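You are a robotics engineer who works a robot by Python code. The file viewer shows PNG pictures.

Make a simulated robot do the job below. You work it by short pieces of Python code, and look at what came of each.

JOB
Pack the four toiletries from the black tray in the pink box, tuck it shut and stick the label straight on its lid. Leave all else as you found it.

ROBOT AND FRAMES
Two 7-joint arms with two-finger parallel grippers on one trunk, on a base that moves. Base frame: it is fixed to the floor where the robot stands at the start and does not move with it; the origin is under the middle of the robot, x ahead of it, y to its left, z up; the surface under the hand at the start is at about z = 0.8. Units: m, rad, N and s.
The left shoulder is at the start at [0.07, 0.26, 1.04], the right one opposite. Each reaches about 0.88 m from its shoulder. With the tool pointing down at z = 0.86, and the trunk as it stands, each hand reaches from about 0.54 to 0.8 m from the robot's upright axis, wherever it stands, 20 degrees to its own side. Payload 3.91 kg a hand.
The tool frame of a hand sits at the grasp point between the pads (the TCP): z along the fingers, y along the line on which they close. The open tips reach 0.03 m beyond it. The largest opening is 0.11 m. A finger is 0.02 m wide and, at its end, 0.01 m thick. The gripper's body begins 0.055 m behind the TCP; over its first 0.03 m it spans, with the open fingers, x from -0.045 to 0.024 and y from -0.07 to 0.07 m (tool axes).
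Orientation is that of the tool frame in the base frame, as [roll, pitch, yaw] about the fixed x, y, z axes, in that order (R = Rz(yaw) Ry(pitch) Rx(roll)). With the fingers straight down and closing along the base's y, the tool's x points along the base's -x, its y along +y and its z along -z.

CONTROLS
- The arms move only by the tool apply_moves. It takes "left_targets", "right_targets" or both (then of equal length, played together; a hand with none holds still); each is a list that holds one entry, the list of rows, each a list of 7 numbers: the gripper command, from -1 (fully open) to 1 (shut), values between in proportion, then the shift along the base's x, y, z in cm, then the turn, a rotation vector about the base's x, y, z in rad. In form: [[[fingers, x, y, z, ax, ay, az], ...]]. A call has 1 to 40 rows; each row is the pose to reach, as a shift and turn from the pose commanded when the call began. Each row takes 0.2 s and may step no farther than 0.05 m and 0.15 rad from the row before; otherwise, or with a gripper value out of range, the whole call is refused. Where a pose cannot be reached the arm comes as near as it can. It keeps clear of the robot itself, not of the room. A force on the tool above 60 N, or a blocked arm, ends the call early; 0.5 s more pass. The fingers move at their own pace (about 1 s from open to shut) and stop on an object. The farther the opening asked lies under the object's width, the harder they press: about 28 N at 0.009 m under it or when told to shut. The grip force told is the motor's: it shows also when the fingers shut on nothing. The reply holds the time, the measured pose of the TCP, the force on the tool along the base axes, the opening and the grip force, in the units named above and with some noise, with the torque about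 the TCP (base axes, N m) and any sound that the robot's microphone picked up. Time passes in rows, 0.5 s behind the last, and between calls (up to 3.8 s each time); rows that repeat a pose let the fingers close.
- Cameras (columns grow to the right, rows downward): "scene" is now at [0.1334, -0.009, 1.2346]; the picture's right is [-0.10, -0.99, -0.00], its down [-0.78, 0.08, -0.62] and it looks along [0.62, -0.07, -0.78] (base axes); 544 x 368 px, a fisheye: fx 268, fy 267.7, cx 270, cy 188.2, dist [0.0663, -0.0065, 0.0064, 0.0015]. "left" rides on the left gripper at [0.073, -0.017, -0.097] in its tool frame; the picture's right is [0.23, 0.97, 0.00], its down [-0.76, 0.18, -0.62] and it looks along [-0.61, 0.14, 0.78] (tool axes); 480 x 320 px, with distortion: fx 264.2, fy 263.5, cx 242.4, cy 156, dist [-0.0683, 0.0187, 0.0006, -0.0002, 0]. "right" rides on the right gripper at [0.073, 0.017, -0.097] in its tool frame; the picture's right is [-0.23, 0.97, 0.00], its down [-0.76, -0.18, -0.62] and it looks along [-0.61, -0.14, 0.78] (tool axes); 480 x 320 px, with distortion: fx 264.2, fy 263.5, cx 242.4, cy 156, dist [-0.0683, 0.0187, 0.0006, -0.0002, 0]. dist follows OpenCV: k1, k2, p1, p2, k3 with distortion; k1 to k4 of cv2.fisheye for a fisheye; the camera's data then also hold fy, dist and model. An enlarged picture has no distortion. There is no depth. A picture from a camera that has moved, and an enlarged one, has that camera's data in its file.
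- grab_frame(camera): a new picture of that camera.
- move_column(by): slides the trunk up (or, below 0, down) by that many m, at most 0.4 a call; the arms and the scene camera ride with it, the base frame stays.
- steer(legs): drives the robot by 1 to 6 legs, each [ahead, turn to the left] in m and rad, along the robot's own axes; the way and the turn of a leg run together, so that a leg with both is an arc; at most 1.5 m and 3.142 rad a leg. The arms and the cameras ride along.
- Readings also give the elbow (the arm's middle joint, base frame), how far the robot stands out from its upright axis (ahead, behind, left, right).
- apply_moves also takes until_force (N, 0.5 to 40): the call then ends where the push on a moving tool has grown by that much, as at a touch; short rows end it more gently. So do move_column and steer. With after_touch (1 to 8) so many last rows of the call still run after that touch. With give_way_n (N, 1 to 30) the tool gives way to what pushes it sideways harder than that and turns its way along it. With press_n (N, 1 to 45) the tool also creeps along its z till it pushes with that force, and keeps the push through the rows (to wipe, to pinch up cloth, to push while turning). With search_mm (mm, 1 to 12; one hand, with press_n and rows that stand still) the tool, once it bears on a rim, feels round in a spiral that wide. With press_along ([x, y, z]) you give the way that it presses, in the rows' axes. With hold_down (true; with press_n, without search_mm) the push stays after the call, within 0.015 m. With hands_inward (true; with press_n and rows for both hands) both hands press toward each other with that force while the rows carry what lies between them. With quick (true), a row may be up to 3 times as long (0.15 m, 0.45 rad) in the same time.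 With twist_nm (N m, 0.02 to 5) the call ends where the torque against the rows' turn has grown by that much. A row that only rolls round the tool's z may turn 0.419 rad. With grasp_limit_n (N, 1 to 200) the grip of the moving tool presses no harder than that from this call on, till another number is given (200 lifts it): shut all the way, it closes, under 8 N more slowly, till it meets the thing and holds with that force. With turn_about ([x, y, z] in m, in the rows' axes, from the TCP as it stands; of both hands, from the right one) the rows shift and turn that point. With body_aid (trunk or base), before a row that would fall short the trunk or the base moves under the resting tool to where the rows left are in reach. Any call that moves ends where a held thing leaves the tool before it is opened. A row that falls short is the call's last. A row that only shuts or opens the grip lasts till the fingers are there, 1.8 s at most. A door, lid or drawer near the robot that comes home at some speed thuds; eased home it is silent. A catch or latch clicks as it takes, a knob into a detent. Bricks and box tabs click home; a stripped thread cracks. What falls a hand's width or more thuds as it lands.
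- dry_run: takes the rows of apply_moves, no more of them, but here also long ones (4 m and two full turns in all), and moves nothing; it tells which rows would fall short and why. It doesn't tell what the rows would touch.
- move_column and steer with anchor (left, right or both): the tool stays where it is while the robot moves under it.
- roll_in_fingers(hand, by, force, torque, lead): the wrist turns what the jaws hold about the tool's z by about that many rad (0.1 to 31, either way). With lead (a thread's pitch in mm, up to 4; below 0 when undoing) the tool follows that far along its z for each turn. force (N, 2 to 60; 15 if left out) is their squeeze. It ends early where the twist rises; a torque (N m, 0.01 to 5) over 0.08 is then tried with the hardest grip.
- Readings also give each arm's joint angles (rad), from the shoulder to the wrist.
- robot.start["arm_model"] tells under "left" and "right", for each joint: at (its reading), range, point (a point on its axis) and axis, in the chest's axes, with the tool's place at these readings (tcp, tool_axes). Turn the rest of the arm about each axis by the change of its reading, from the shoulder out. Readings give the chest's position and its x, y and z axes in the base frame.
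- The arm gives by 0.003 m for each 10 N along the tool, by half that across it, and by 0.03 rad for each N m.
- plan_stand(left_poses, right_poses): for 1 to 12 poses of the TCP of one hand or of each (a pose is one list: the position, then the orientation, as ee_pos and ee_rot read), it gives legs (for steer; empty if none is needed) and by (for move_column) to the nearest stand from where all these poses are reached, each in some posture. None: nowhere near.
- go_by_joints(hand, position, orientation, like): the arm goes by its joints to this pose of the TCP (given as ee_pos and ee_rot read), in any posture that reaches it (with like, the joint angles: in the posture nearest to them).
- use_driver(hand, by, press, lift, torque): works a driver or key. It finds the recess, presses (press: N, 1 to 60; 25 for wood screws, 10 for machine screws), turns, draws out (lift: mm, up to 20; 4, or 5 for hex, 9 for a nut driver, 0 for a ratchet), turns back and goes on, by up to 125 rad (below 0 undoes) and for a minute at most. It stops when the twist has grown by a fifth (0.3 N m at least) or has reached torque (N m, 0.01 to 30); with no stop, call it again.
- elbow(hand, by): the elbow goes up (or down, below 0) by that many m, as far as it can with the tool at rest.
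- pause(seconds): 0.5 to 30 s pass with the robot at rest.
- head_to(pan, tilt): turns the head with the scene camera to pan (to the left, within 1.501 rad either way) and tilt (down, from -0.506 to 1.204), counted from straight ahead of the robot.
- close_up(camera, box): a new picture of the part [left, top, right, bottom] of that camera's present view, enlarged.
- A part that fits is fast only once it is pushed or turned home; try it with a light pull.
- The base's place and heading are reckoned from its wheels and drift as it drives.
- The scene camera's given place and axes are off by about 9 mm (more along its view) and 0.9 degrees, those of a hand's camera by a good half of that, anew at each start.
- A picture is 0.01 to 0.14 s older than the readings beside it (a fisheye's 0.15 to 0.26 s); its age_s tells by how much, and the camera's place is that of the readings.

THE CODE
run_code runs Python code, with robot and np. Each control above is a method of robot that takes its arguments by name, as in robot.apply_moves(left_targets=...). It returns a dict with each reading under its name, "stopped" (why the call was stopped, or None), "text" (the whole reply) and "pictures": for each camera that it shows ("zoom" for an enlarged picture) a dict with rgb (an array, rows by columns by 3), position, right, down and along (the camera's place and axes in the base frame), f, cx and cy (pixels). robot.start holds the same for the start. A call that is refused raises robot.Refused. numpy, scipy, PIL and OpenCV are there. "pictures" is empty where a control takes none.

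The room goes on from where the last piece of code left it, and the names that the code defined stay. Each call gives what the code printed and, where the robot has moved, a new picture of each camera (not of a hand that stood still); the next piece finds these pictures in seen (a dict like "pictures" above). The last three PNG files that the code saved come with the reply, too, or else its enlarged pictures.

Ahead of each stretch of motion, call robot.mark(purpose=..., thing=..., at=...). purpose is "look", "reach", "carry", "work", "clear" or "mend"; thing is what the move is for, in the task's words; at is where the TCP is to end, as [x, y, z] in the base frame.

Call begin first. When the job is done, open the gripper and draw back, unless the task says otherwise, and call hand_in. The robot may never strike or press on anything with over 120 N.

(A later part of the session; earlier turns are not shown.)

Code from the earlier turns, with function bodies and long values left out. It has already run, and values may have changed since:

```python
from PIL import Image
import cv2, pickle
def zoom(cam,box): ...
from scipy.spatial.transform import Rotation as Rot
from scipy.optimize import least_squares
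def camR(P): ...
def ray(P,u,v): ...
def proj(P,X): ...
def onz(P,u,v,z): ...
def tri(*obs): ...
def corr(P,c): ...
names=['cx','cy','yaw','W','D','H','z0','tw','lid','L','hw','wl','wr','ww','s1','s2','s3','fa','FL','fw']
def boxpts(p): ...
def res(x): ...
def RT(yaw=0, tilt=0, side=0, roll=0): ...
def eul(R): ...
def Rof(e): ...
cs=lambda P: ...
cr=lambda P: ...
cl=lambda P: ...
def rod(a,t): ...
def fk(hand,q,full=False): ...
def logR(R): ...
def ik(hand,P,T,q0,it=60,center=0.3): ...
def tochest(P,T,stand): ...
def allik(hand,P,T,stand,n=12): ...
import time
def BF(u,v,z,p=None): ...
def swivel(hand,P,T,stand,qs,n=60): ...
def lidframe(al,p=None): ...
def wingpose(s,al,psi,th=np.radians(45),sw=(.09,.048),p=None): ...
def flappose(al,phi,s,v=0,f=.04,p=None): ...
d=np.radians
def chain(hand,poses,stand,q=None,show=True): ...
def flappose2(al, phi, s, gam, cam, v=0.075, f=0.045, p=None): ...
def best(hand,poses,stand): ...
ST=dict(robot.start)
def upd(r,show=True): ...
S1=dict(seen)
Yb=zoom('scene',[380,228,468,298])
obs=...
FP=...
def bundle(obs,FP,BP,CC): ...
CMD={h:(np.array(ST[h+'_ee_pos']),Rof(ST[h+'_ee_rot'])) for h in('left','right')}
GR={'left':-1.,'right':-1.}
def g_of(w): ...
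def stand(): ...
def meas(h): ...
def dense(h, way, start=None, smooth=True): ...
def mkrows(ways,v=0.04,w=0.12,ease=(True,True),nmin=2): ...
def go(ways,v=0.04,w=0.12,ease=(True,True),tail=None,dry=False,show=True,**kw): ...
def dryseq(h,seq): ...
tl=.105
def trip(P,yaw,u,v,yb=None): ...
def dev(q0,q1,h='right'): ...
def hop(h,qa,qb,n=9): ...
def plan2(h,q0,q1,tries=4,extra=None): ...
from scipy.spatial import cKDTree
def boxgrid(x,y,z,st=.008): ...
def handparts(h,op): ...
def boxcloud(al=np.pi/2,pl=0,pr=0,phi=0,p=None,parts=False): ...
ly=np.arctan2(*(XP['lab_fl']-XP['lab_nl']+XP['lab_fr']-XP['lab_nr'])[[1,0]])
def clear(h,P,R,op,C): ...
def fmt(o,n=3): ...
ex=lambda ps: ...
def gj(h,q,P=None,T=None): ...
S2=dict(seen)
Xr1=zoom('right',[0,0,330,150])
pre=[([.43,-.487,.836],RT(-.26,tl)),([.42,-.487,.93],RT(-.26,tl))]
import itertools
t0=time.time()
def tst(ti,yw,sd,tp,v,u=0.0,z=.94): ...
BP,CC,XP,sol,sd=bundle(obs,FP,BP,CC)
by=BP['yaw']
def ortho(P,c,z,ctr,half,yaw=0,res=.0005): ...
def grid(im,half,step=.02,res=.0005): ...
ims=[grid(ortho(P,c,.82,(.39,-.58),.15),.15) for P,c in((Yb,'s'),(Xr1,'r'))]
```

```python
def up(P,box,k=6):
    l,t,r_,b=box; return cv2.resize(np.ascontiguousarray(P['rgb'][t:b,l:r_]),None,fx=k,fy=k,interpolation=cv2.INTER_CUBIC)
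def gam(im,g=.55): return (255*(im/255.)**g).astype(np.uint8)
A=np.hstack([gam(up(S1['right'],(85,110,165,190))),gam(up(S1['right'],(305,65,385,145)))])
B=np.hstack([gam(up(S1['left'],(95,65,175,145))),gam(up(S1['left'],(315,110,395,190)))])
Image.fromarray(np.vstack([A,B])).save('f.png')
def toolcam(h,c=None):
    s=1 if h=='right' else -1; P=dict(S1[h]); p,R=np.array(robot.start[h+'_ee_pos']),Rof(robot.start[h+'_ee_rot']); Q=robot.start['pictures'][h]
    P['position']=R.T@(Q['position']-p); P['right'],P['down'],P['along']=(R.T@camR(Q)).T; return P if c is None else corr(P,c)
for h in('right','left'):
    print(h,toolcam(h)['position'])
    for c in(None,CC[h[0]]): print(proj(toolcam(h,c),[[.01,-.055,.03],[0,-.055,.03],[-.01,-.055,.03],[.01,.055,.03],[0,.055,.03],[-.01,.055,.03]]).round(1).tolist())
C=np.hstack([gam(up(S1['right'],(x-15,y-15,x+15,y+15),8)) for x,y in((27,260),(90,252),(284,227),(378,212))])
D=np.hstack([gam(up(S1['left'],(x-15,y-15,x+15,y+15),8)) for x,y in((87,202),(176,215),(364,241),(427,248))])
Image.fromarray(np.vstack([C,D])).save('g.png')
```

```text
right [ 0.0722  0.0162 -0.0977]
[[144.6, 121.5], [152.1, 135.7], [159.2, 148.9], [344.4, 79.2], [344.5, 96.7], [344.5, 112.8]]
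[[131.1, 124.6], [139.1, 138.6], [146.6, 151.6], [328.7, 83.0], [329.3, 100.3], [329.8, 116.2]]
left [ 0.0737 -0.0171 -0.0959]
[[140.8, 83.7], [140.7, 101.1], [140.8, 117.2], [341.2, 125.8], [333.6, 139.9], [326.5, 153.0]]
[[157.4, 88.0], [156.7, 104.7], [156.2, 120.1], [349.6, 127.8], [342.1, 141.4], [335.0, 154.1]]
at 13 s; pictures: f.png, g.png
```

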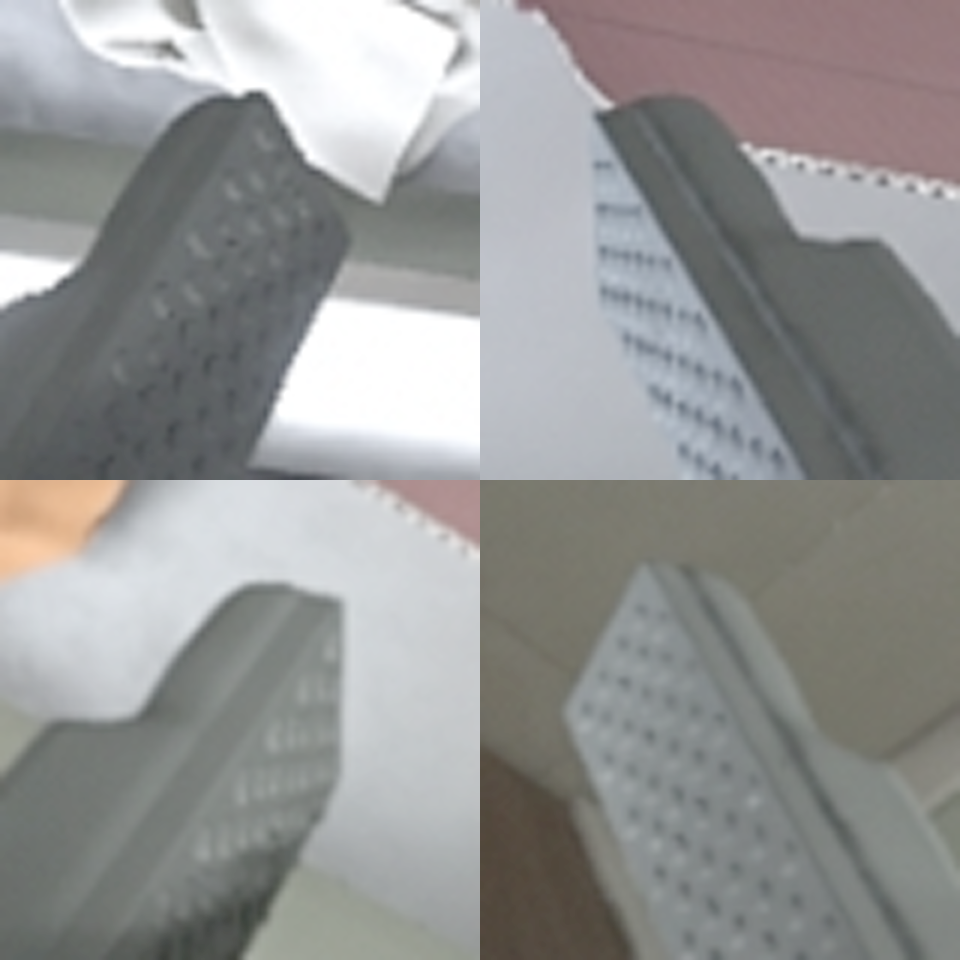

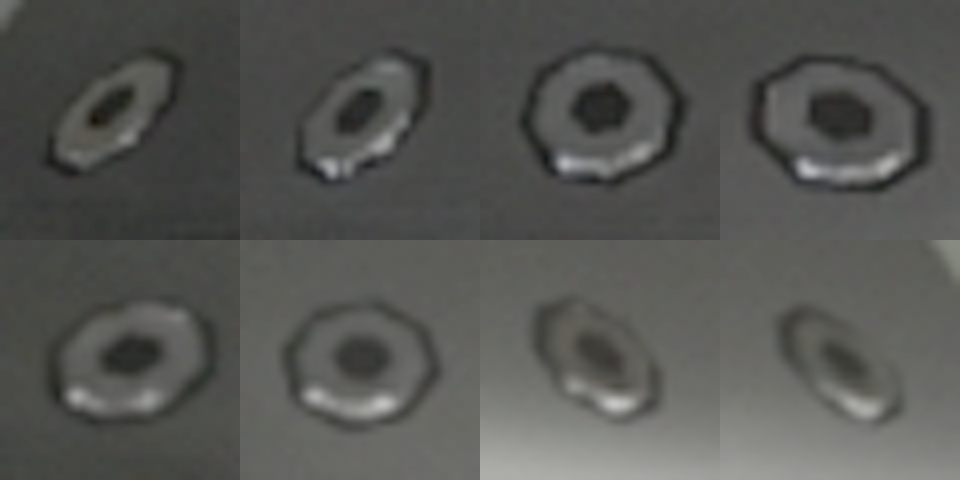

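```python
al_=np.array([-.6068,-.1421,.7820]); ri_=np.array([-.2284,.9736,0]); 
def nomcam(h):
    s=1 if h=='right' else -1; P=dict(S1[h]); a=al_*[1,s,1]; r=ri_*[s,1,1]; a/=np.linalg.norm(a); r-=a*(a@r); r/=np.linalg.norm(r)
    P['position']=np.array([.073,.0168*s,-.0969]); P['right'],P['along'],P['down']=r,a,np.cross(a,r); return P
NC={'r':nomcam('right'),'l':nomcam('left')}
tipobs={'r':[(128.3,125.0),(143.2,149.2),(323.5,83.2),(324.8,115.8)],'l':[(151.7,84.5),(151.5,113.7),(342,123.2),(328.3,148.3)]}
scrobs={'r':[(25.6,258.0),(89.5,250.25),(283.75,225.0),(377.5,210.9)],'l':[(88.0,201.0),(175.75,214.25),(363.25,240.25),(426.75,247.75)]}
def selfres(C,g):
    r=[]
    for c in 'rl':
        Q=corr(NC[c],C[c]); tw,tz,sx,sz,y1,y2=g
        r+=list(((proj(Q,[[tw,-.055,tz],[-tw,-.055,tz],[tw,.055,tz],[-tw,.055,tz]])-tipobs[c])/.8).ravel())
        r+=list(((proj(Q,[[sx,-y2,sz],[sx,-y1,sz],[sx,y1,sz],[sx,y2,sz]])-scrobs[c])/.8).ravel())
    return r+[(g[1]-.03)/.001,(g[0]-.01)/.001]
G0=np.array([.01,.03,.024,-.06,.025,.05])
def bundle(obs,FP,BP,CC,G0):
    keys=list(FP); X0=np.array([tri(*[(corr(P,CC[c]),u,v) for c,P,u,v in FP[k]])[0] for k in keys])
    def res(x):
        p=dict(zip(names,x[:20])); C=dict(s=x[20:26],l=x[26:32],r=x[32:38]); q=boxpts(p); r=[]; X=dict(zip(keys,x[44:].reshape(-1,3))); cache={}
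        def cp(c,P):
            if id(P) not in cache: cache[id(P)]=corr(P,C[c])
            return cache[id(P)]
        for c,P,n,u,v,w in obs: r+=list((proj(cp(c,P),q[n])[0]-[u,v])/P['f']/0.002*w)
        for k in keys:
            for c,P,u,v in FP[k]: r+=list((proj(cp(c,P),X[k])[0]-[u,v])/P['f']/0.002*(.4 if k=='or_c' else 1))
        for pre in('lab_','soap_'):
            z=np.array([X[k][2] for k in keys if k.startswith(pre)]); r+=list((z-z.mean())/.001)
        for c,(a,b) in dict(s=(.007,.009),l=(.005,.006),r=(.005,.006)).items(): r+=list(C[c][:3]/a)+list(C[c][3:]/b)
        r+=[(p['L']-p['D']+.003)/.002]+selfres(C,x[38:44])
        return np.array(r)
    s=least_squares(res,np.r_[[BP[n] for n in names],CC['s'],CC['l'],CC['r'],G0,X0.ravel()],loss='soft_l1')
    sd=np.sqrt(np.diag(np.linalg.inv(s.jac.T@s.jac)))
    return dict(zip(names,map(float,s.x[:20]))),dict(s=s.x[20:26],l=s.x[26:32],r=s.x[32:38]),dict(zip(keys,s.x[44:].reshape(-1,3))),s,sd,s.x[38:44]
BP,CC,XP,sol,sd,G0=bundle(obs,FP,BP,CC,G0); by=BP['yaw']
print({k:round(v,4) for k,v in BP.items()}); print(sd[:8]); print(CC,G0); print(sol.cost,len(sol.fun),sol.fun[-34:].round(1))
for k,v in XP.items(): print(k,v)
ims=[grid(ortho(P,c,.82,(.39,-.58),.15),.15) for P,c in((Yb,'s'),(Xr1,'r'))]
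Image.fromarray(np.hstack(ims)).save('o.png')
```

```text
{'cx': 0.4961, 'cy': -0.0848, 'yaw': -0.4081, 'W': 0.2378, 'D': 0.1534, 'H': 0.0814, 'z0': 0.8018, 'tw': 0.0095, 'lid': 1.5936, 'L': 0.1483, 'hw': 0.1075, 'wl': -0.0146, 'wr': -0.023, 'ww': 0.0714, 's1': 0.064, 's2': 0.1144, 's3': 0.1411, 'fa': 0.0141, 'FL': 0.0747, 'fw': 0.1025}
[0.0009 0.0005 0.0024 0.0008 0.0007 0.0011 0.0019 0.0007]
{'s': array([-0.0032, -0.0003,  0.0127,  0.0022,  0.0074, -0.0105]), 'l': array([-0.0027,  0.0013, -0.0064,  0.0022, -0.0065,  0.0039]), 'r': array([ 0.0097, -0.0006, -0.0024, -0.0044,  0.0024, -0.0021])} [ 0.0095  0.0302  0.0231 -0.0624  0.0248  0.0451]
37.29573806505102 265 [ 0.6 -0.5  0.2  0.8 -0.5  0.4 -0.2 -1.4 -0.2  0.1  0.1  0.2 -0.   0.  -0.1  0.1  0.6 -0.4  0.   0.9  0.6  0.4  1.2  0.2  0.1 -0.6 -0.2 -0.2 -0.2 -0.1 -0.2
  0.5  0.2 -0.5]
lab_fl [ 0.5149 -0.2873  0.8738]
lab_fr [ 0.508  -0.3631  0.8733]
lab_nr [ 0.3941 -0.3519  0.8732]
lab_nl [ 0.4011 -0.2764  0.8735]
soap_fl [ 0.3781 -0.633   0.8199]
soap_fr [ 0.3696 -0.6807  0.8203]
soap_nr [ 0.2965 -0.6662  0.8203]
soap_nl [ 0.3054 -0.6185  0.8203]
soapb_nl [ 0.3051 -0.6187  0.8024]
soapb_fl [ 0.3779 -0.6323  0.8027]
balm [ 0.4339 -0.6829  0.8168]
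or_c [ 0.4293 -0.4853  0.8197]
at 13 s; pictures: o.png
```

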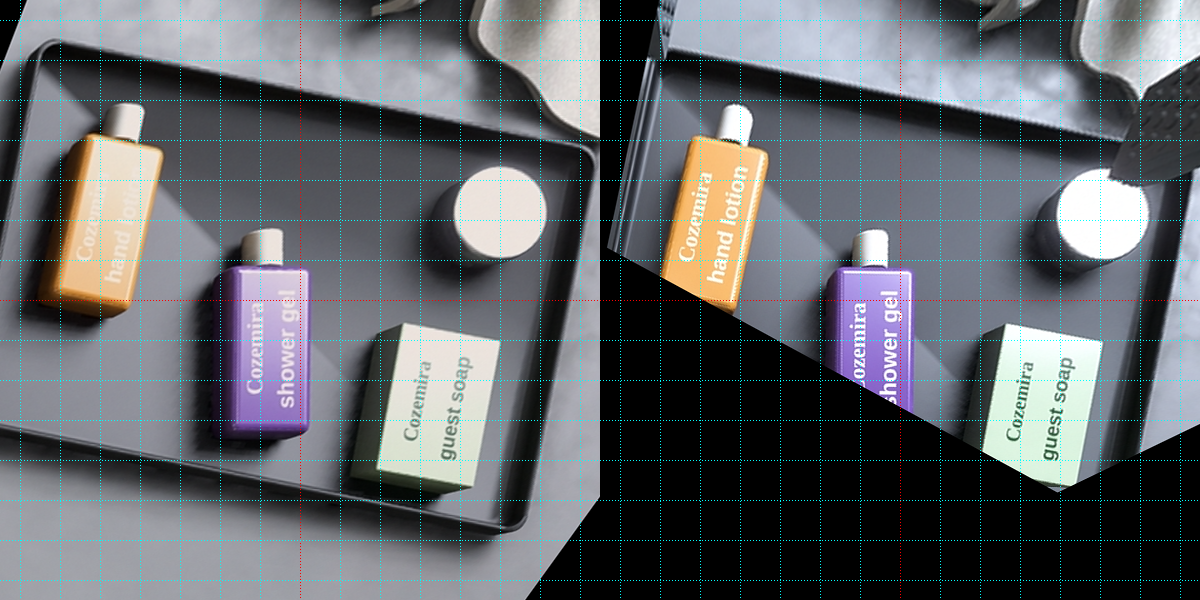

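```python
tp=.2
def dirv(yaw): return np.array([np.cos(yaw),np.sin(yaw),0.])
yo=-.208; Pg=np.array([.4305,-.4852,.8365])-.002*dirv(yo)
robot.mark(purpose='reach',thing='hand lotion',at=Pg.tolist())
r=go({'right':[(Pg+[-.006,0,.045],RT(yo,tp),.057),(Pg,RT(yo,tp),.057)]},v=.03,tail={'right':[None]})
Gz=zoom('right',[140,0,340,160])
```

```text
right stopped: None pos [ 0.4292 -0.4841  0.8366] err mm [0.7 0.7 0.1] rot err [-0.001  0.003  0.002] F [0.3, 0.1, -1.0] tq [-0.01, -0.03, 0.03] open 0.057 grip 0.1 q [0.208, -0.035, 0.691, 1.447, 0.396, -1.396, -0.881] chest 1.4197
["right joints allow a turn about the tool's z of: [5.934, -4.712]"]
at 14 s; pictures: scene, right, 126_zoom.png
```

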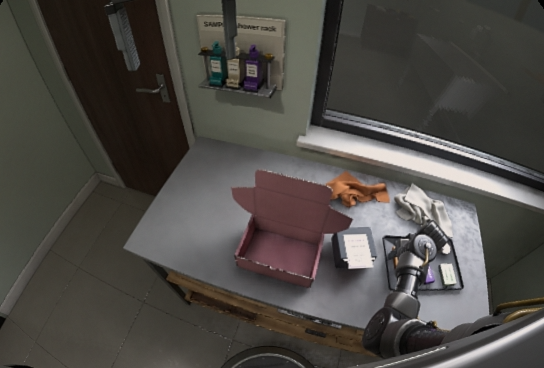

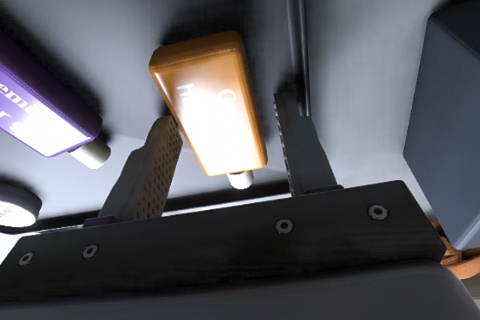

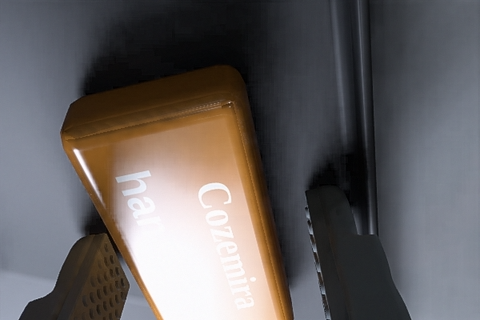

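```python
def grip(h,w,n=1,**kw):
    hs=[h] if isinstance(h,str) else h
    r=robot.apply_moves(**{x+'_targets':[[[g_of(w),0,0,0,0,0,0]]*n] for x in hs},**kw); upd(r,False)
    for x in hs: GR[x]=g_of(w); print(x,'stopped',r['stopped'],'open',r[x+'_opening'],'grip',r[x+'_gripper_force'],'F',r[x+'_contact_force'],'tq',r[x+'_torque'],r[x+'_ee_pos'])
    return r
r=grip('right',0,grasp_limit_n=16)
C0=boxcloud(BP['lid']); LC=np.mean([XP[k] for k in XP if k.startswith('lab_')],0); DISP=boxgrid((-.03,.09),(-.06,.06),(-.07,0))@rod([0,0,1],ly).T+LC; C0['disp']=DISP
def carry(Pg,yg,u,v,ti=.3,sd=-.12,z=.945,zend=.9):
    return [(Pg+[-.004,0,.045],RT(yg,tp),None),(BF(.03,-.335,z),RT((yg+by)/2,ti,sd),None),(BF(-.005,-.23,z+.003),RT(by,ti,sd),None),(BF(-.005,min(v-.03,-.08)-.02,z),RT(by,(ti+tp)/2,sd/2),None),(BF(u,v,zend+.022),RT(by,tp),None),(BF(u,v,zend),RT(by,tp),None)]
def check(h,poses,op,C,item=None):
    trs={k:cKDTree(c) for k,c in C.items()}; HP=handparts(h,op); 
    if item is not None: HP['item']=item
    out={}
    for i,(P,R) in enumerate(poses):
        for pn,pt in HP.items():
            X=pt@R.T+P
            for cn,tr in trs.items():
                dd=tr.query(X)[0].min(); k=pn+'-'+cn
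                if dd<out.get(k,(9,))[0]: out[k]=(dd,i)
    return ' | '.join('%s %.0f@%d'%(k,v[0]*1000,v[1]) for k,v in sorted(out.items(),key=lambda x:x[1][0])[:6])
def itemcloud(Pg,R,yg,lo,hi,w):
    return ((boxgrid((lo,hi),(-w/2,w/2),(.8025-Pg[2],.821-Pg[2]),.005)@rod([0,0,1],yg).T))@R
it=itemcloud(Pg,RT(yo,tp),yo,-.039,.062,.038)
for sd in(0,-.12,-.25):
    ps=go({'right':carry(Pg,yo,-.002,.061,sd=sd)+[(BF(-.002,.061,.837),RT(by,tp),None)]},dry=True)['right']; print(check('right',ps,.038,C0,it))
```

```text
right stopped None open 0.0415 grip 16.9 F [-0.5, 0.3, 0.7] tq [0.0, -0.03, -0.03] [0.4292, -0.4843, 0.8369]
20 rows; DRY: every row is in reach
body-walls 3@19 | item-walls 14@18 | item-lid 14@16 | fingers-walls 14@18 | item-wingR 16@11 | cam-walls 26@19
20 rows; DRY: every row is in reach
body-walls 3@19 | item-walls 14@18 | item-lid 14@16 | fingers-walls 14@18 | item-wingR 16@11 | cam-walls 26@19
20 rows; DRY: every row is in reach
body-walls 3@19 | item-walls 14@18 | item-lid 14@16 | fingers-walls 14@18 | item-wingR 16@11 | cam-walls 26@19
at 16 s; pictures: scene, right
```

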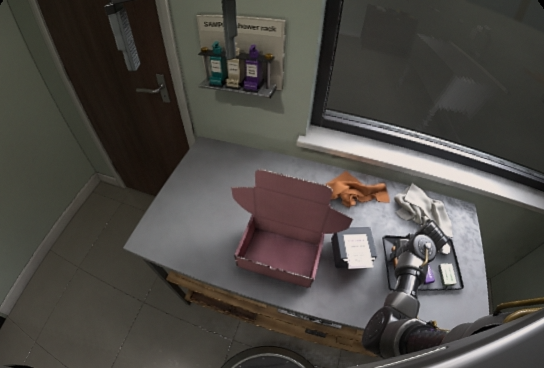

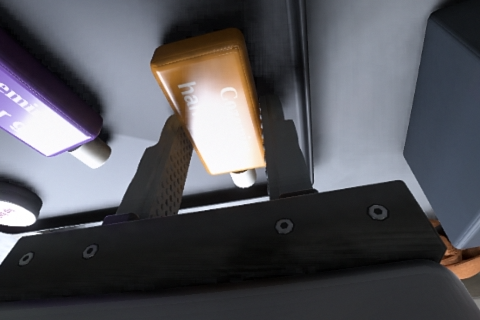

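```python
def carry(Pg,yg,u,v,ti=.3,sd=-.12,z=.945,zend=.86,uu=-.016):
    return [(Pg+[-.004,0,.045],RT(yg,tp),None),(BF(.015,-.335,z),RT((yg+by)/2,ti,sd),None),(BF(uu,-.23,z+.003),RT(by,ti,sd),None),(BF(uu+.006,min(v-.05,-.1),z-.002),RT(by,(ti+tp)/2,sd/2),None),(BF(u-.003,v,.912),RT(by,tp),None),(BF(u,v,zend),RT(by,tp),None)]
it=itemcloud(Pg,RT(yo,tp),yo,-.039,.062,.042)
way=carry(Pg,yo,-.003,.062)
ps=go({'right':way+[(BF(-.003,.062,.837),RT(by,tp),None)]},dry=True)['right']; print(check('right',ps,.042,C0,it))
robot.mark(purpose='carry',thing='hand lotion',at=BF(-.003,.062,.838).tolist())
r=go({'right':way},v=.035)
Gs=zoom('scene',[228,165,356,292])
```

```text
19 rows; DRY: every row is in reach
body-walls 3@18 | fingers-walls 11@16 | item-walls 15@17 | item-lid 17@15 | item-wingR 21@11 | cam-walls 26@18
right stopped: None pos [ 0.5177 -0.0252  0.8589] err mm [-0.2  1.5 -1.1] rot err [ 0.001  0.001 -0.   ] F [0.2, 0.6, -0.5] tq [0.02, 0.0, -0.01] open 0.0415 grip 16.0 q [0.386, -0.147, -0.7, 1.148, 0.305, -1.44, 0.812] chest 1.4196
["right joints allow a turn about the tool's z of: [0.0, -6.283]"]
at 20 s; pictures: scene, right, 136_zoom.png
```

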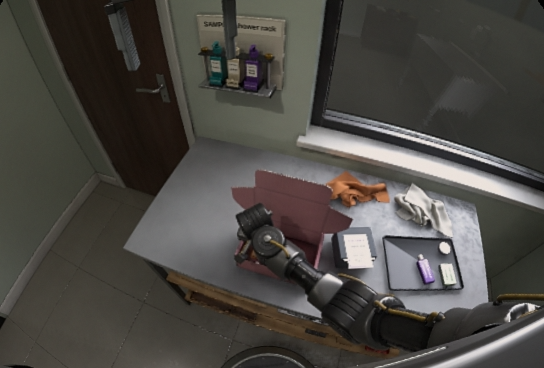

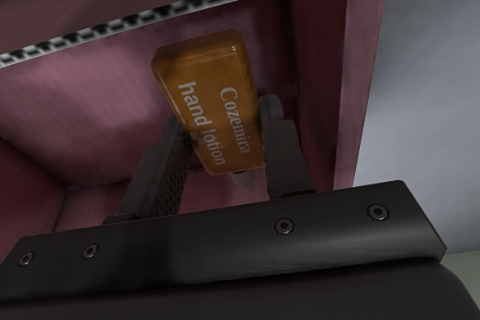

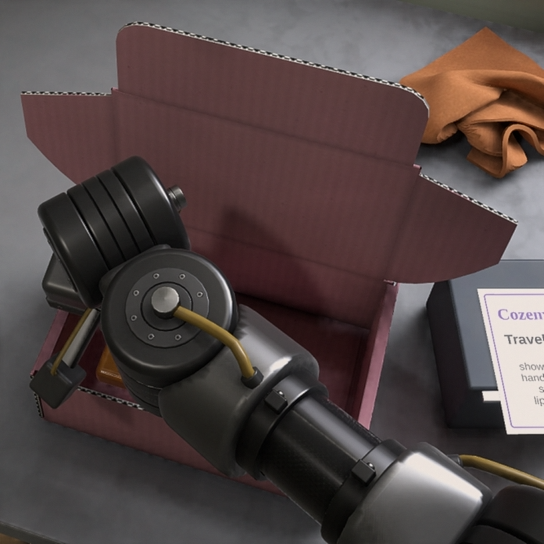

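```python
r=go({'right':[(BF(-.003,.062,.834),RT(by,tp),None)]},v=.006,ease=(False,False),until_force=3)
```

```text
right stopped: stopped in row 5 (right hand): the force on the tool changed by as much as was asked; the commanded pose now lies on the row's line, as far along as the tool got pos [ 0.517  -0.0262  0.835 ] err mm [-0.9  0.5  1. ] rot err [ 0.001  0.001 -0.   ] F [-0.9, 0.8, 1.0] tq [-0.04, 0.06, 0.02] open 0.0415 grip 15.9 q [0.391, -0.154, -0.681, 1.052, 0.223, -1.354, 0.878] chest 1.4205
["right joints allow a turn about the tool's z of: [0.0, -6.283]", "stopped in row 5 (right hand): the force on the tool changed by as much as was asked; the commanded pose now lies on the row's line, as far along as the tool got"]
at 22 s; pictures: scene, right
```

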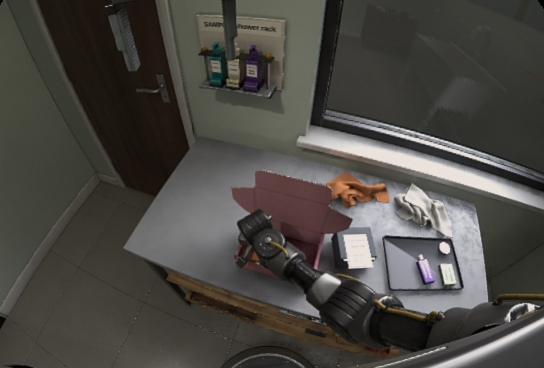

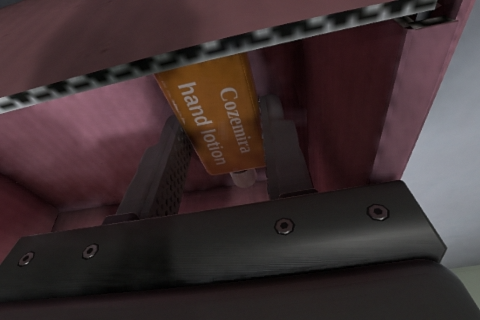

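```python
CMD['right']=(BF(-.003,.062,.835),RT(by,tp))
def online(start,poses,P):
    L=[start]+poses; b=(9,None)
    for (p0,R0),(p1,R1) in zip(L[:-1],L[1:]):
        u=p1-p0; f=float(np.clip((P-p0)@u/(u@u+1e-12),0,1)); dd=np.linalg.norm(p0+f*u-P)
        if dd<b[0]: b=(dd,(p0+f*u,Rot.from_rotvec(f*logR(R1@R0.T)).as_matrix()@R0))
    return b[1]
def go(ways,v=0.04,w=0.12,ease=(True,True),tail=None,dry=False,show=True,**kw):
    rows,poses=mkrows(ways,v,w,ease)
    if tail:
        for h in rows:
            for o in tail.get(h,[None]*len(next(iter(tail.values())))): rows[h].append([rows[h][-1][0] if o is None else g_of(o)]+rows[h][-1][1:])
    a={h+'_targets':[rows[h]] for h in rows}
    dr=robot.dry_run(**a)
    if dry or 'every row is in reach' not in dr['text']:
        print(len(next(iter(rows.values()))),'rows; DRY:',dr['text'])
        if dry: return poses
        raise RuntimeError('not in reach')
    r=robot.apply_moves(**a,**kw); upd(r,False)
    for h in rows:
        GR[h]=rows[h][-1][0]; P,R=meas(h)
        CMD[h]=poses[h][-1] if r['stopped'] is None else (online(CMD[h],poses[h],P) if "row's line" in r['stopped'] else (P,R))
        if show: print(h,'stopped:',(r['stopped'] or '')[:70],'pos',P,'err mm',((P-poses[h][-1][0])*1000).round(1),'rot err',logR(R@poses[h][-1][1].T).round(3),'F',r[h+'_contact_force'],'tq',r[h+'_torque'],'open',r[h+'_opening'],'grip',r[h+'_gripper_force'],'q',r[h+'_joint angles'],'chest',r['chest position'][2])
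    extra=[l for l in r['text'].split('\n') if not l.startswith(('left','right','time_s','trunk','robot x','stands','chest','head','stopped'))]
    if extra and show: print(extra)
    return r
def back(u,v,Pg,yg,op0,op,ti=.3,sd=-.12,z=.94,uu=-.012):
    return [(BF(u-.003,v,.905),RT(by,tp),op0),(BF(uu+.004,min(v-.05,-.1),z-.005),RT(by,(ti+tp)/2,sd/2),op0),(BF(uu,-.23,z),RT(by,ti,sd),op),(BF(.015,-.35,z),RT((yg+by)/2,ti,sd),op),(Pg+[-.006,0,.05],RT(yg,tp),op),(Pg,RT(yg,tp),op)]
robot.mark(purpose='clear',thing='hand lotion',at=BF(-.006,.062,.905).tolist())
grip('right',.05)
yp=-.012; Pg=np.array([.365,-.5635,.8365])-.002*dirv(yp)
way=back(-.003,.062,Pg,yp,.05,.063)
ps=go({'right':way},dry=True)['right']; print(check('right',ps,.063,C0))
robot.mark(purpose='reach',thing='shower gel',at=Pg.tolist())
r=go({'right':way},v=.04)
Gs=zoom('scene',[228,215,340,292])
```

```text
right stopped None open 0.0504 grip 0.0 F [-1.0, -0.7, 0.4] tq [0.0, 0.0, 0.0] [0.5171, -0.0262, 0.8348]
21 rows; DRY: every row is in reach
fingers-walls 0@0 | body-walls 19@0 | fingers-disp 36@10 | cam-walls 38@0 | body-wingL 45@0 | body-lid 45@0
right stopped:  pos [ 0.3623 -0.5622  0.8371] err mm [-0.7  1.3  0.6] rot err [-0.001  0.001 -0.002] F [-0.1, 0.4, -0.3] tq [0.03, -0.03, 0.01] open 0.0632 grip 0.0 q [0.244, 0.019, 1.03, 1.429, 0.279, -1.463, -1.293] chest 1.4205
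at 27 s; pictures: scene, right, 145_zoom.png
```

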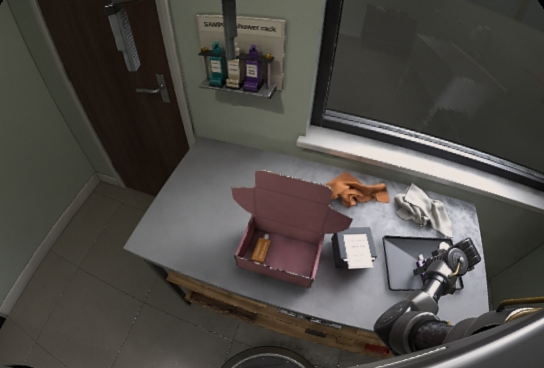

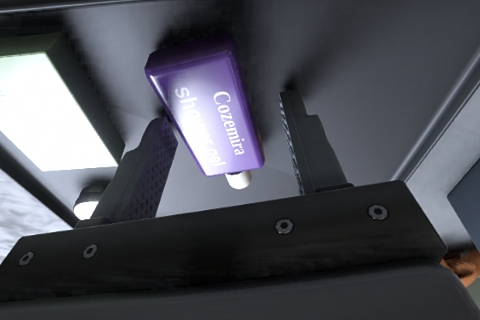

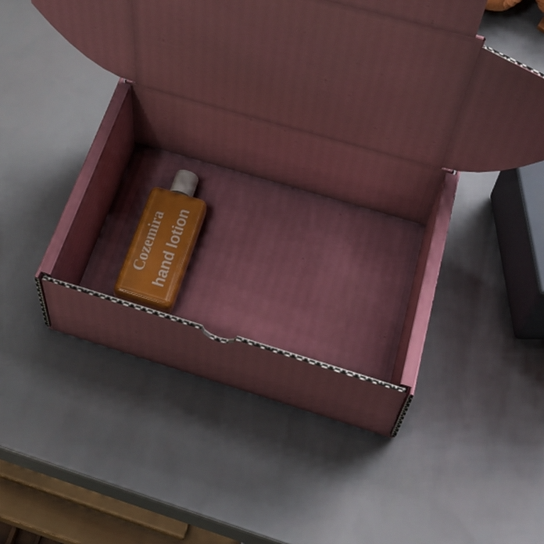

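```python
print(onz(cs(Gs),163,247,.82), BF(0,.062,.82))
r=grip('right',0,grasp_limit_n=16); wp=r['right_opening']; assert .035<wp<.05
vp=.041-.016-wp/2; print(vp)
it=itemcloud(Pg,RT(yp,tp),yp,-.041,.064,wp)
C0['lotion']=boxgrid((-.042,.06),(.041,.083),(.803,.821),.004)@rod([0,0,1],by).T+BF(0,0,0)
way=carry(Pg,yp,-.003,vp,zend=.845)
ps=go({'right':way+[(BF(-.003,vp,.836),RT(by,tp),None)]},dry=True)['right']; print(check('right',ps,wp,C0,it))
```

```text
[ 0.5153 -0.0273  0.82  ] [ 0.5207 -0.0279  0.82  ]
right stopped None open 0.0416 grip 14.0 F [-0.3, -0.1, 0.0] tq [0.01, 0.03, 0.0] [0.3625, -0.5624, 0.8373]
0.004200000000000002
19 rows; DRY: every row is in reach
fingers-lotion 6@17 | item-walls 13@18 | item-lid 15@15 | item-lotion 16@18 | item-wingR 19@12 | cam-walls 26@18
at 29 s; pictures: scene, right
```

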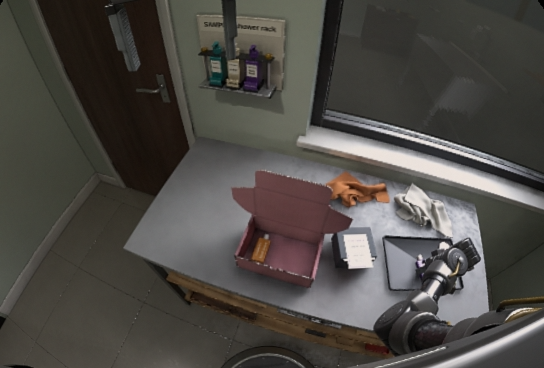

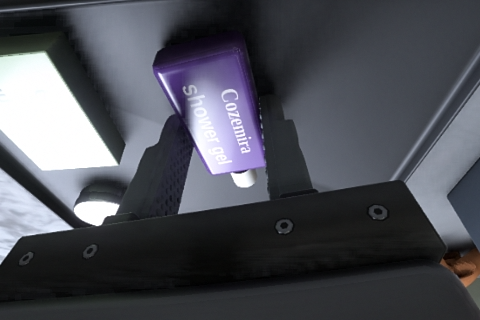

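```python
vp=.003
way=carry(Pg,yp,-.003,vp,zend=.85)+[(BF(-.003,vp,.8365),RT(by,tp),None)]
robot.mark(purpose='carry',thing='shower gel',at=BF(-.003,vp,.8365).tolist())
r=go({'right':way},v=.035); assert r['stopped'] is None and r['right_opening']>.035
robot.mark(purpose='clear',thing='shower gel',at=BF(-.006,vp,.905).tolist())
grip('right',.049)
ys=-.195; Pg=np.array([.3374,-.6496,.8365])-.025*dirv(ys)
way=back(-.003,vp,Pg,ys,.049,.067)
robot.mark(purpose='reach',thing='soap',at=Pg.tolist())
r=go({'right':way},v=.04)
Gs=zoom('scene',[228,215,340,292])
```

```text
right stopped:  pos [ 0.4957 -0.0816  0.8371] err mm [ 1.2 -0.7  0.6] rot err [-0.001  0.002 -0.001] F [1.0, 0.3, 0.0] tq [0.01, -0.04, 0.0] open 0.0414 grip 16.8 q [0.283, -0.04, -0.644, 1.274, 0.243, -1.421, 0.806] chest 1.4206
right stopped None open 0.0493 grip 0.0 F [0.4, 0.1, 1.0] tq [-0.04, 0.01, -0.01] [0.4957, -0.0816, 0.8369]
right stopped:  pos [ 0.3128 -0.6442  0.8368] err mm [-0.1  0.6  0.3] rot err [-0.001 -0.007  0.001] F [0.2, -0.6, -0.4] tq [-0.05, 0.03, 0.01] open 0.0664 grip 0.1 q [0.279, 0.152, 1.229, 1.299, 0.267, -1.424, -1.307] chest 1.4206
at 39 s; pictures: scene, right, 155_zoom.png
```

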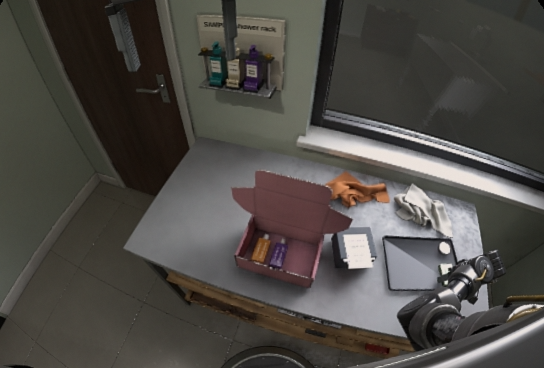

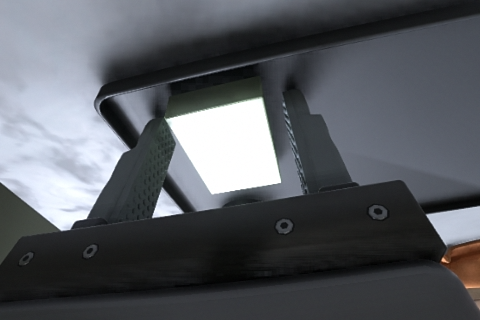

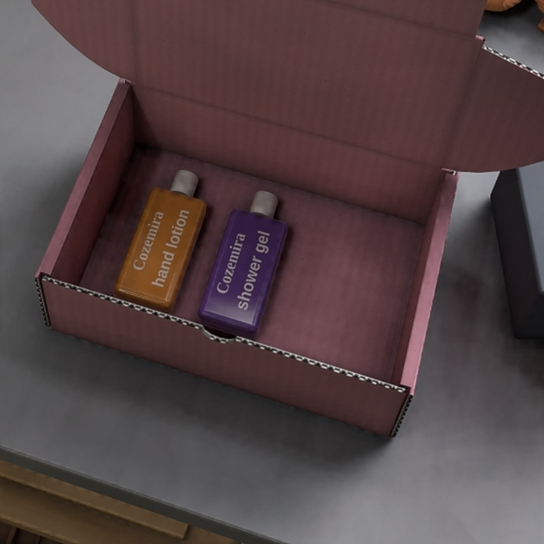

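```python
r=grip('right',0,grasp_limit_n=16)
Hs=robot.grab_frame(camera='right')['pictures']['right']; Hz=zoom('right',[140,60,320,210])
P,R=meas('right')
Image.fromarray(grid(ortho(Gs,'s',.821,BF(0,0,0),.13,by),.13)).save('o.png')
Image.fromarray(grid(ortho(Hz,'r',.8205,P,.08,ys,.00025),.08,.01,.00025)).save('p.png')
```

```text
right stopped None open 0.0492 grip 16.5 F [0.2, 0.3, 1.0] tq [0.0, -0.01, -0.01] [0.3127, -0.6449, 0.8378]
at 41 s; pictures: scene, right, o.png, p.png
```

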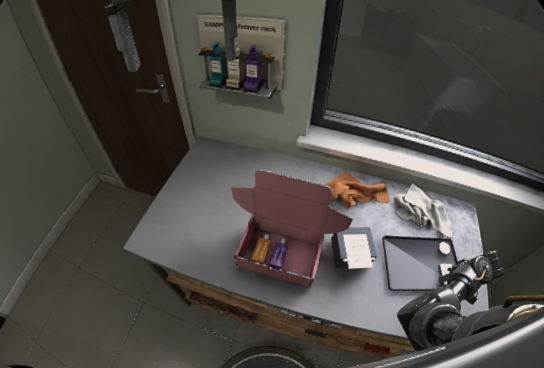

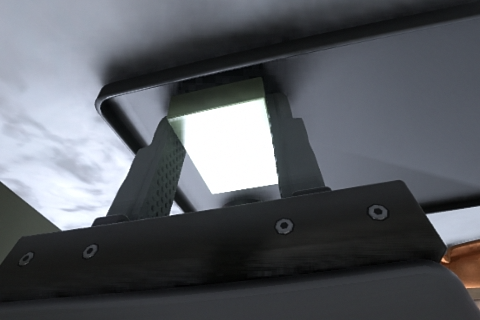

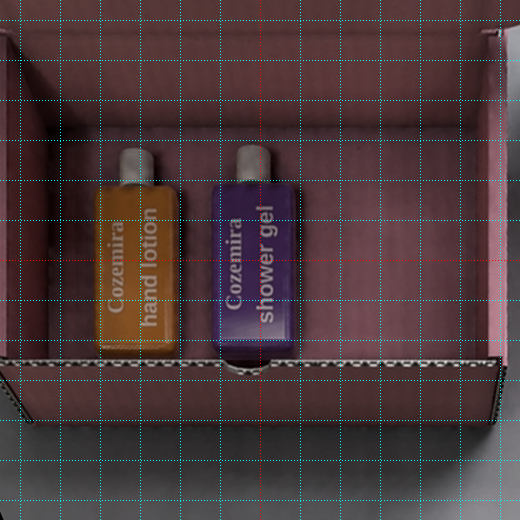

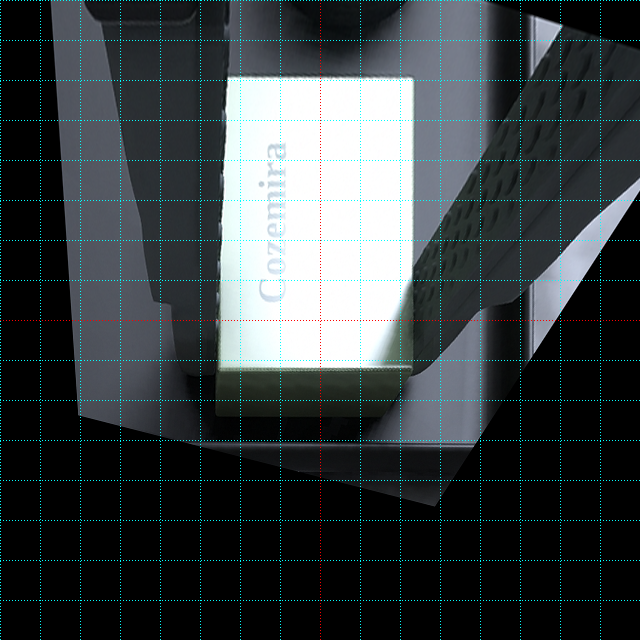

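```python
us,vs=.0072,-.0587
C0['gel']=boxgrid((-.046,.06),(-.019,.024),(.803,.821),.004)@rod([0,0,1],by).T+BF(0,0,0)
it=itemcloud(Pg,RT(ys,tp),ys,-.012,.062,.049)
way=carry(Pg,ys,us-.01,vs,zend=.855,uu=-.018)+[(BF(us,vs,.8372),RT(by,tp),None)]
way[3]=(BF(-.014,-.125,.943),way[3][1],None); way[-2]=(BF(us-.003,vs,.855),RT(by,tp),None)
ps=go({'right':way},v=.035,dry=True)['right']; print(check('right',ps,.049,C0,it))
yb=-.55; Pb=np.array([.4339,-.683,.8355])-.005*dirv(yb)
print(dryseq('right',[(w[0],w[1]) for w in way+back(us,vs,Pb,yb,.05,.06)]))
```

```text
22 rows; DRY: every row is in reach
body-walls 4@21 | item-walls 5@21 | fingers-gel 5@20 | fingers-walls 11@20 | item-lid 15@18 | item-gel 15@21
every row is in reach
at 41 s; pictures: scene
```

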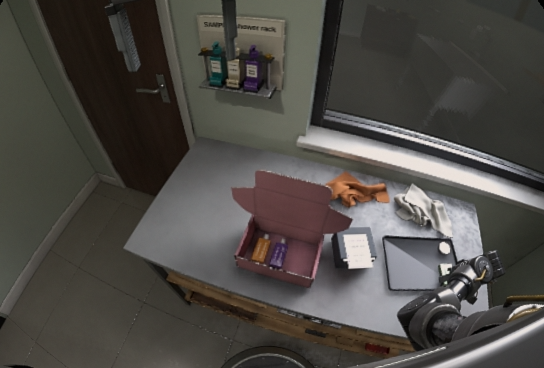

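```python
robot.mark(purpose='carry',thing='soap',at=BF(us,vs,.8372).tolist())
r=go({'right':way},v=.035); assert r['stopped'] is None and r['right_opening']>.04
robot.mark(purpose='clear',thing='soap',at=BF(us,vs,.905).tolist())
grip('right',.056)
yb=-.43; Pg=np.array([.4339,-.683,.8357])-.005*dirv(yb)
way=back(us,vs,Pg,yb,.056,.06)
way[1]=(BF(-.008,-.125,.935),way[1][1],way[1][2])
robot.mark(purpose='reach',thing='lip balm',at=Pg.tolist())
r=go({'right':way},v=.04)
Gs=zoom('scene',[228,215,340,292]); Image.fromarray(grid(ortho(Gs,'s',.821,BF(0,0,0),.13,by),.13)).save('o.png')
```

```text
right stopped:  pos [ 0.4788 -0.1414  0.837 ] err mm [-0.6  0.2 -0.2] rot err [0.001 0.007 0.001] F [0.4, -0.1, -1.4] tq [0.0, 0.02, 0.0] open 0.0492 grip 16.1 q [0.187, 0.038, -0.531, 1.428, 0.248, -1.449, 0.684] chest 1.4197
right stopped None open 0.0562 grip 0.0 F [-0.4, 0.0, -0.2] tq [-0.01, -0.03, -0.03] [0.4789, -0.1415, 0.837]
right stopped:  pos [ 0.4299 -0.6797  0.8362] err mm [0.5 1.2 0.5] rot err [-0.004  0.003  0.001] F [0.5, 0.4, -0.5] tq [0.01, 0.02, 0.01] open 0.0595 grip 0.1 q [0.449, 0.353, 0.97, 0.836, 0.209, -1.192, -0.791] chest 1.4201
at 51 s; pictures: scene, right, o.png
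```

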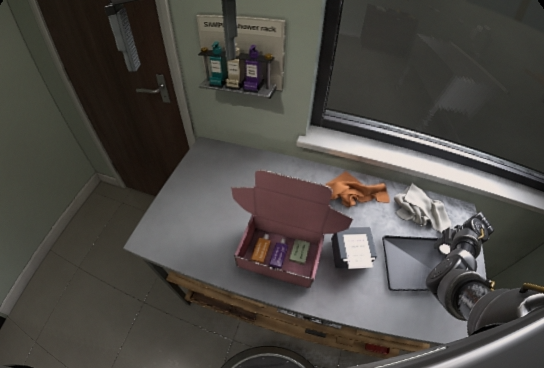

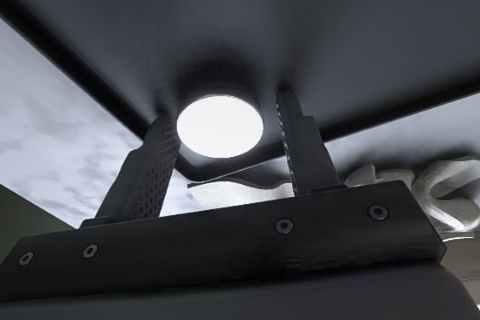

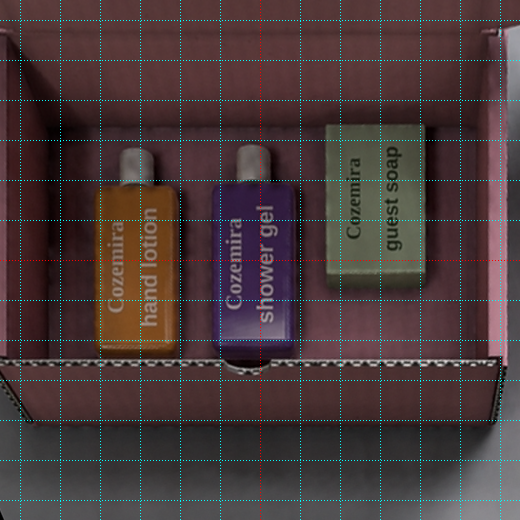

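```python
r=grip('right',0,grasp_limit_n=16)
Hz=zoom('right',[150,60,300,180]); P,R=meas('right')
Image.fromarray(grid(ortho(Hz,'r',.8168,P,.05,yb,.00025),.05,.01,.00025)).save('p.png')
ub,vb=-.0372,-.0587
C0['soap']=boxgrid((-.007,.068),(-.083,-.033),(.803,.821),.004)@rod([0,0,1],by).T+BF(0,0,0)
it=itemcloud(Pg,RT(yb,tp),yb,-.018,.028,.046)
way=carry(Pg,yb,ub,vb,zend=.855,uu=-.02)+[(BF(ub,vb,.8368),RT(by,tp),None)]
way[3]=(BF(-.026,-.125,.943),way[3][1],None); way[4]=(BF(ub,vb,.912),RT(by,tp),None)
ps=go({'right':way},v=.035,dry=True)['right']; print(check('right',ps,.046,C0,it))
```

```text
right stopped None open 0.0456 grip 16.5 F [-0.4, 0.5, 1.2] tq [0.05, 0.04, -0.01] [0.4301, -0.6799, 0.8358]
23 rows; DRY: every row is in reach
item-soap 2@22 | body-walls 3@22 | fingers-gel 7@22 | fingers-walls 13@20 | fingers-soap 14@21 | item-gel 17@22
at 52 s; pictures: scene, right, p.png
```

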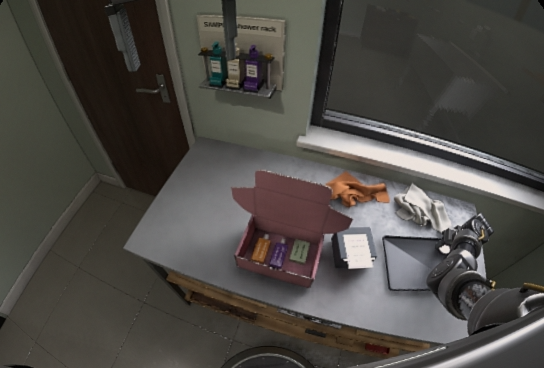

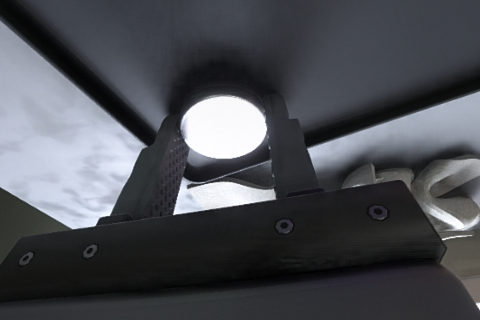

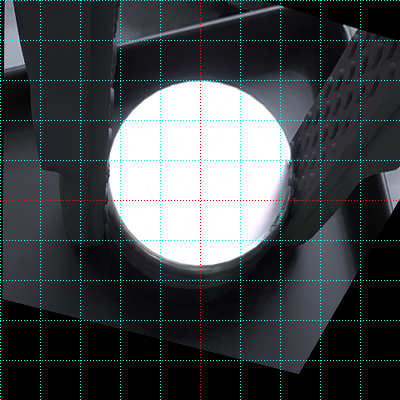

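```python
ub=-.0385
way=carry(Pg,yb,ub,vb,zend=.855,uu=-.02)+[(BF(ub,vb,.8366),RT(by,tp),None)]
way[3]=(BF(-.026,-.125,.943),way[3][1],None); way[4]=(BF(ub,vb,.912),RT(by,tp),None); way[5]=(BF(ub-.001,vb,.855),RT(by,tp),None)
robot.mark(purpose='carry',thing='lip balm',at=BF(ub,vb,.8366).tolist())
r=go({'right':way},v=.035); assert r['stopped'] is None and r['right_opening']>.04
robot.mark(purpose='clear',thing='lip balm',at=BF(-.045,-.085,.945).tolist())
grip('right',.054)
r=go({'right':[(BF(ub,vb,.9),RT(by,tp),None),(BF(-.045,-.085,.945),RT(by+.1,.35),None)]},v=.035)
Gs=zoom('scene',[228,165,356,292])
```

```text
right stopped:  pos [ 0.4379 -0.124   0.8375] err mm [ 0.5 -0.6  0.9] rot err [ 0.002 -0.001 -0.003] F [1.3, -0.1, 0.2] tq [-0.02, 0.03, 0.02] open 0.0456 grip 16.3 q [0.129, 0.087, -0.66, 1.532, 0.284, -1.48, 0.784] chest 1.4196
right stopped None open 0.0538 grip 0.0 F [-0.6, 0.6, 0.7] tq [0.03, -0.02, -0.02] [0.4379, -0.1241, 0.8374]
right stopped:  pos [ 0.4213 -0.1459  0.9447] err mm [ 0.3 -0.9 -0.3] rot err [0.    0.003 0.001] F [-0.9, -0.1, 0.7] tq [0.02, 0.0, -0.02] open 0.0538 grip 0.0 q [0.208, 0.326, -0.887, 1.967, 0.278, -1.724, 0.934] chest 1.4196
at 60 s; pictures: scene, right, 180_zoom.png
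```

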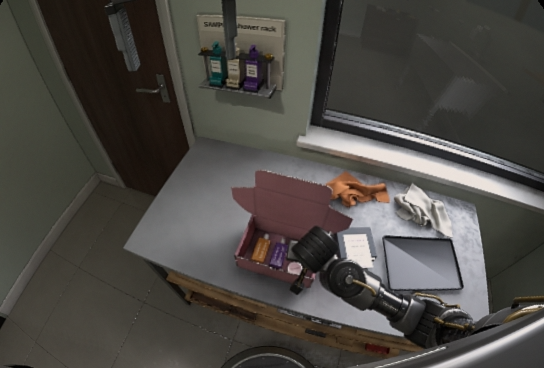

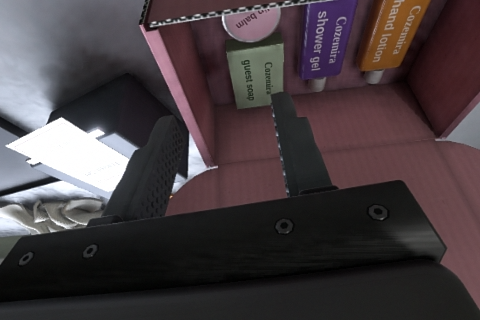

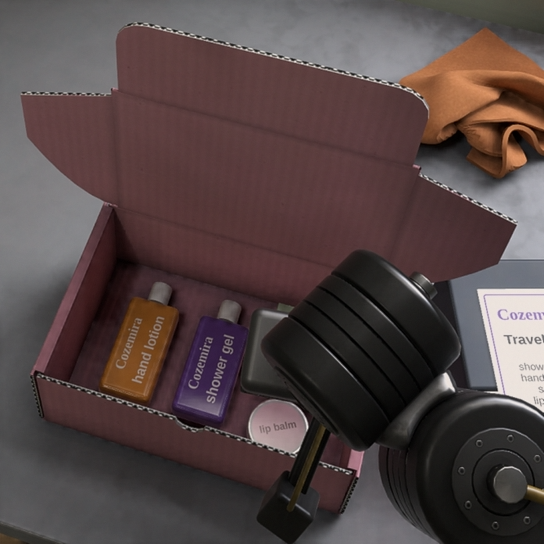

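```python
Mir=np.diag([1.,-1,1])
def hyp(hand,seq,st):
    out=[]
    for P,T in seq:
        p,t=tochest(P,T,st); 
        if hand=='left': p=Mir@p; t=Mir@t@Mir
        out.append((p+[.0009,-.0005,ST['chest position'][2]],t))
    s=dryseq('right',out)
    if 'every' in s: return 'ok'
    return s[29:].split('; another')[0].replace("the arm would meet the robot's body",'BODY').replace(' (1 is at the shoulder)','').replace('at its end','')[:70]
def wseq(s,th,aend=55,ps=95): return [wingpose(s,d(a),d(b),d(th),sw=(.088,.045)) for a,b in [(90,0),(90,25),(90,50),(90,75),(90,ps),(72,ps),(aend,ps)]]
t0=time.time()
for g in (55,70):
    print('flap',g,hyp('right',[(BF(0,-.2,1.08),RT(by+1.2,.8))]+[flappose2(d(90),d(b),-1,d(g),-1,v=.072) for b in (0,30,60,90,110,130)],(0,0,0,1.42)))
for st in [(0,0,0,1.42),(0,0,-.2,1.42),(0,0,-.4,1.42),(-.08,.02,-.3,1.42),(-.08,.02,-.15,1.42)]:
    for th in (40,52):
        print(st,th,'R:',hyp('right',wseq(-1,th),st),'| L:',hyp('left',wseq(1,th),st))
print(time.time()-t0)
```

```text
flap 55 row 1, 2, 3, 4, 5, 6, 7 (row 1: joint 6 ; short by 0.028 m and 0.175 r
flap 70 row 1, 2, 3, 4, 5, 6, 7 (row 1: joint 6 ; short by 0.028 m and 0.175 r
(0, 0, 0, 1.42) 40 R: row 1, 2, 3, 4, 5, 6, 7 (row 1: BODY; short by 0.078 m and 0.75 rad | L: row 1, 2, 3, 4, 5 (row 1: BODY; short by 0.173 m and 1.676 rad
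(0, 0, 0, 1.42) 52 R: row 1, 2, 3, 4 (row 1: BODY; short by 0.11 m and 1.082 rad | L: row 1, 2 (row 1: BODY; short by 0.174 m and 1.693 rad
(0, 0, -0.2, 1.42) 40 R: row 1, 2, 3, 4, 5, 6 (row 1: BODY; short by 0.08 m and 1.047 rad | L: row 1, 2, 3, 4, 5, 6, 7 (row 1: BODY; short by 0.136 m and 1.449 rad
(0, 0, -0.2, 1.42) 52 R: row 5 (row 5: BODY; short by 0.015 m and 0.227 rad; the last pose is i | L: row 1, 2, 3, 4, 5 (row 1: BODY; short by 0.151 m and 1.623 rad
(0, 0, -0.4, 1.42) 40 R: row 1, 2, 3, 4 (row 1: BODY; short by 0.114 m and 1.239 rad | L: row 1, 2, 3, 4, 5, 6, 7 (row 1: BODY; short by 0.128 m and 1.169 rad
(0, 0, -0.4, 1.42) 52 R: ok | L: row 1, 2, 3, 4, 5 (row 1: BODY; short by 0.16 m and 1.466 rad
(-0.08, 0.02, -0.3, 1.42) 40 R: row 1, 2 (row 1: BODY; short by 0.131 m and 1.047 rad | L: row 1, 2, 3, 4, 5 (row 1: BODY; short by 0.197 m and 1.449 rad
(-0.08, 0.02, -0.3, 1.42) 52 R: row 5 (row 5: BODY; short by 0.004 m and 0.052 rad; the last pose is i | L: row 1, 2, 3, 4, 5 (row 1: BODY; short by 0.209 m and 1.553 rad
(-0.08, 0.02, -0.15, 1.42) 40 R: row 1, 2, 3, 4 (row 1: BODY; short by 0.136 m and 1.082 rad | L: row 1, 2, 3, 4, 5 (row 1: BODY; short by 0.206 m and 1.553 rad
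(-0.08, 0.02, -0.15, 1.42) 52 R: ok | L: row 1, 2 (row 1: the arm is stretched; short by 0.031 m and 0.227 rad
19.478386878967285
at 60 s; pictures: scene
```

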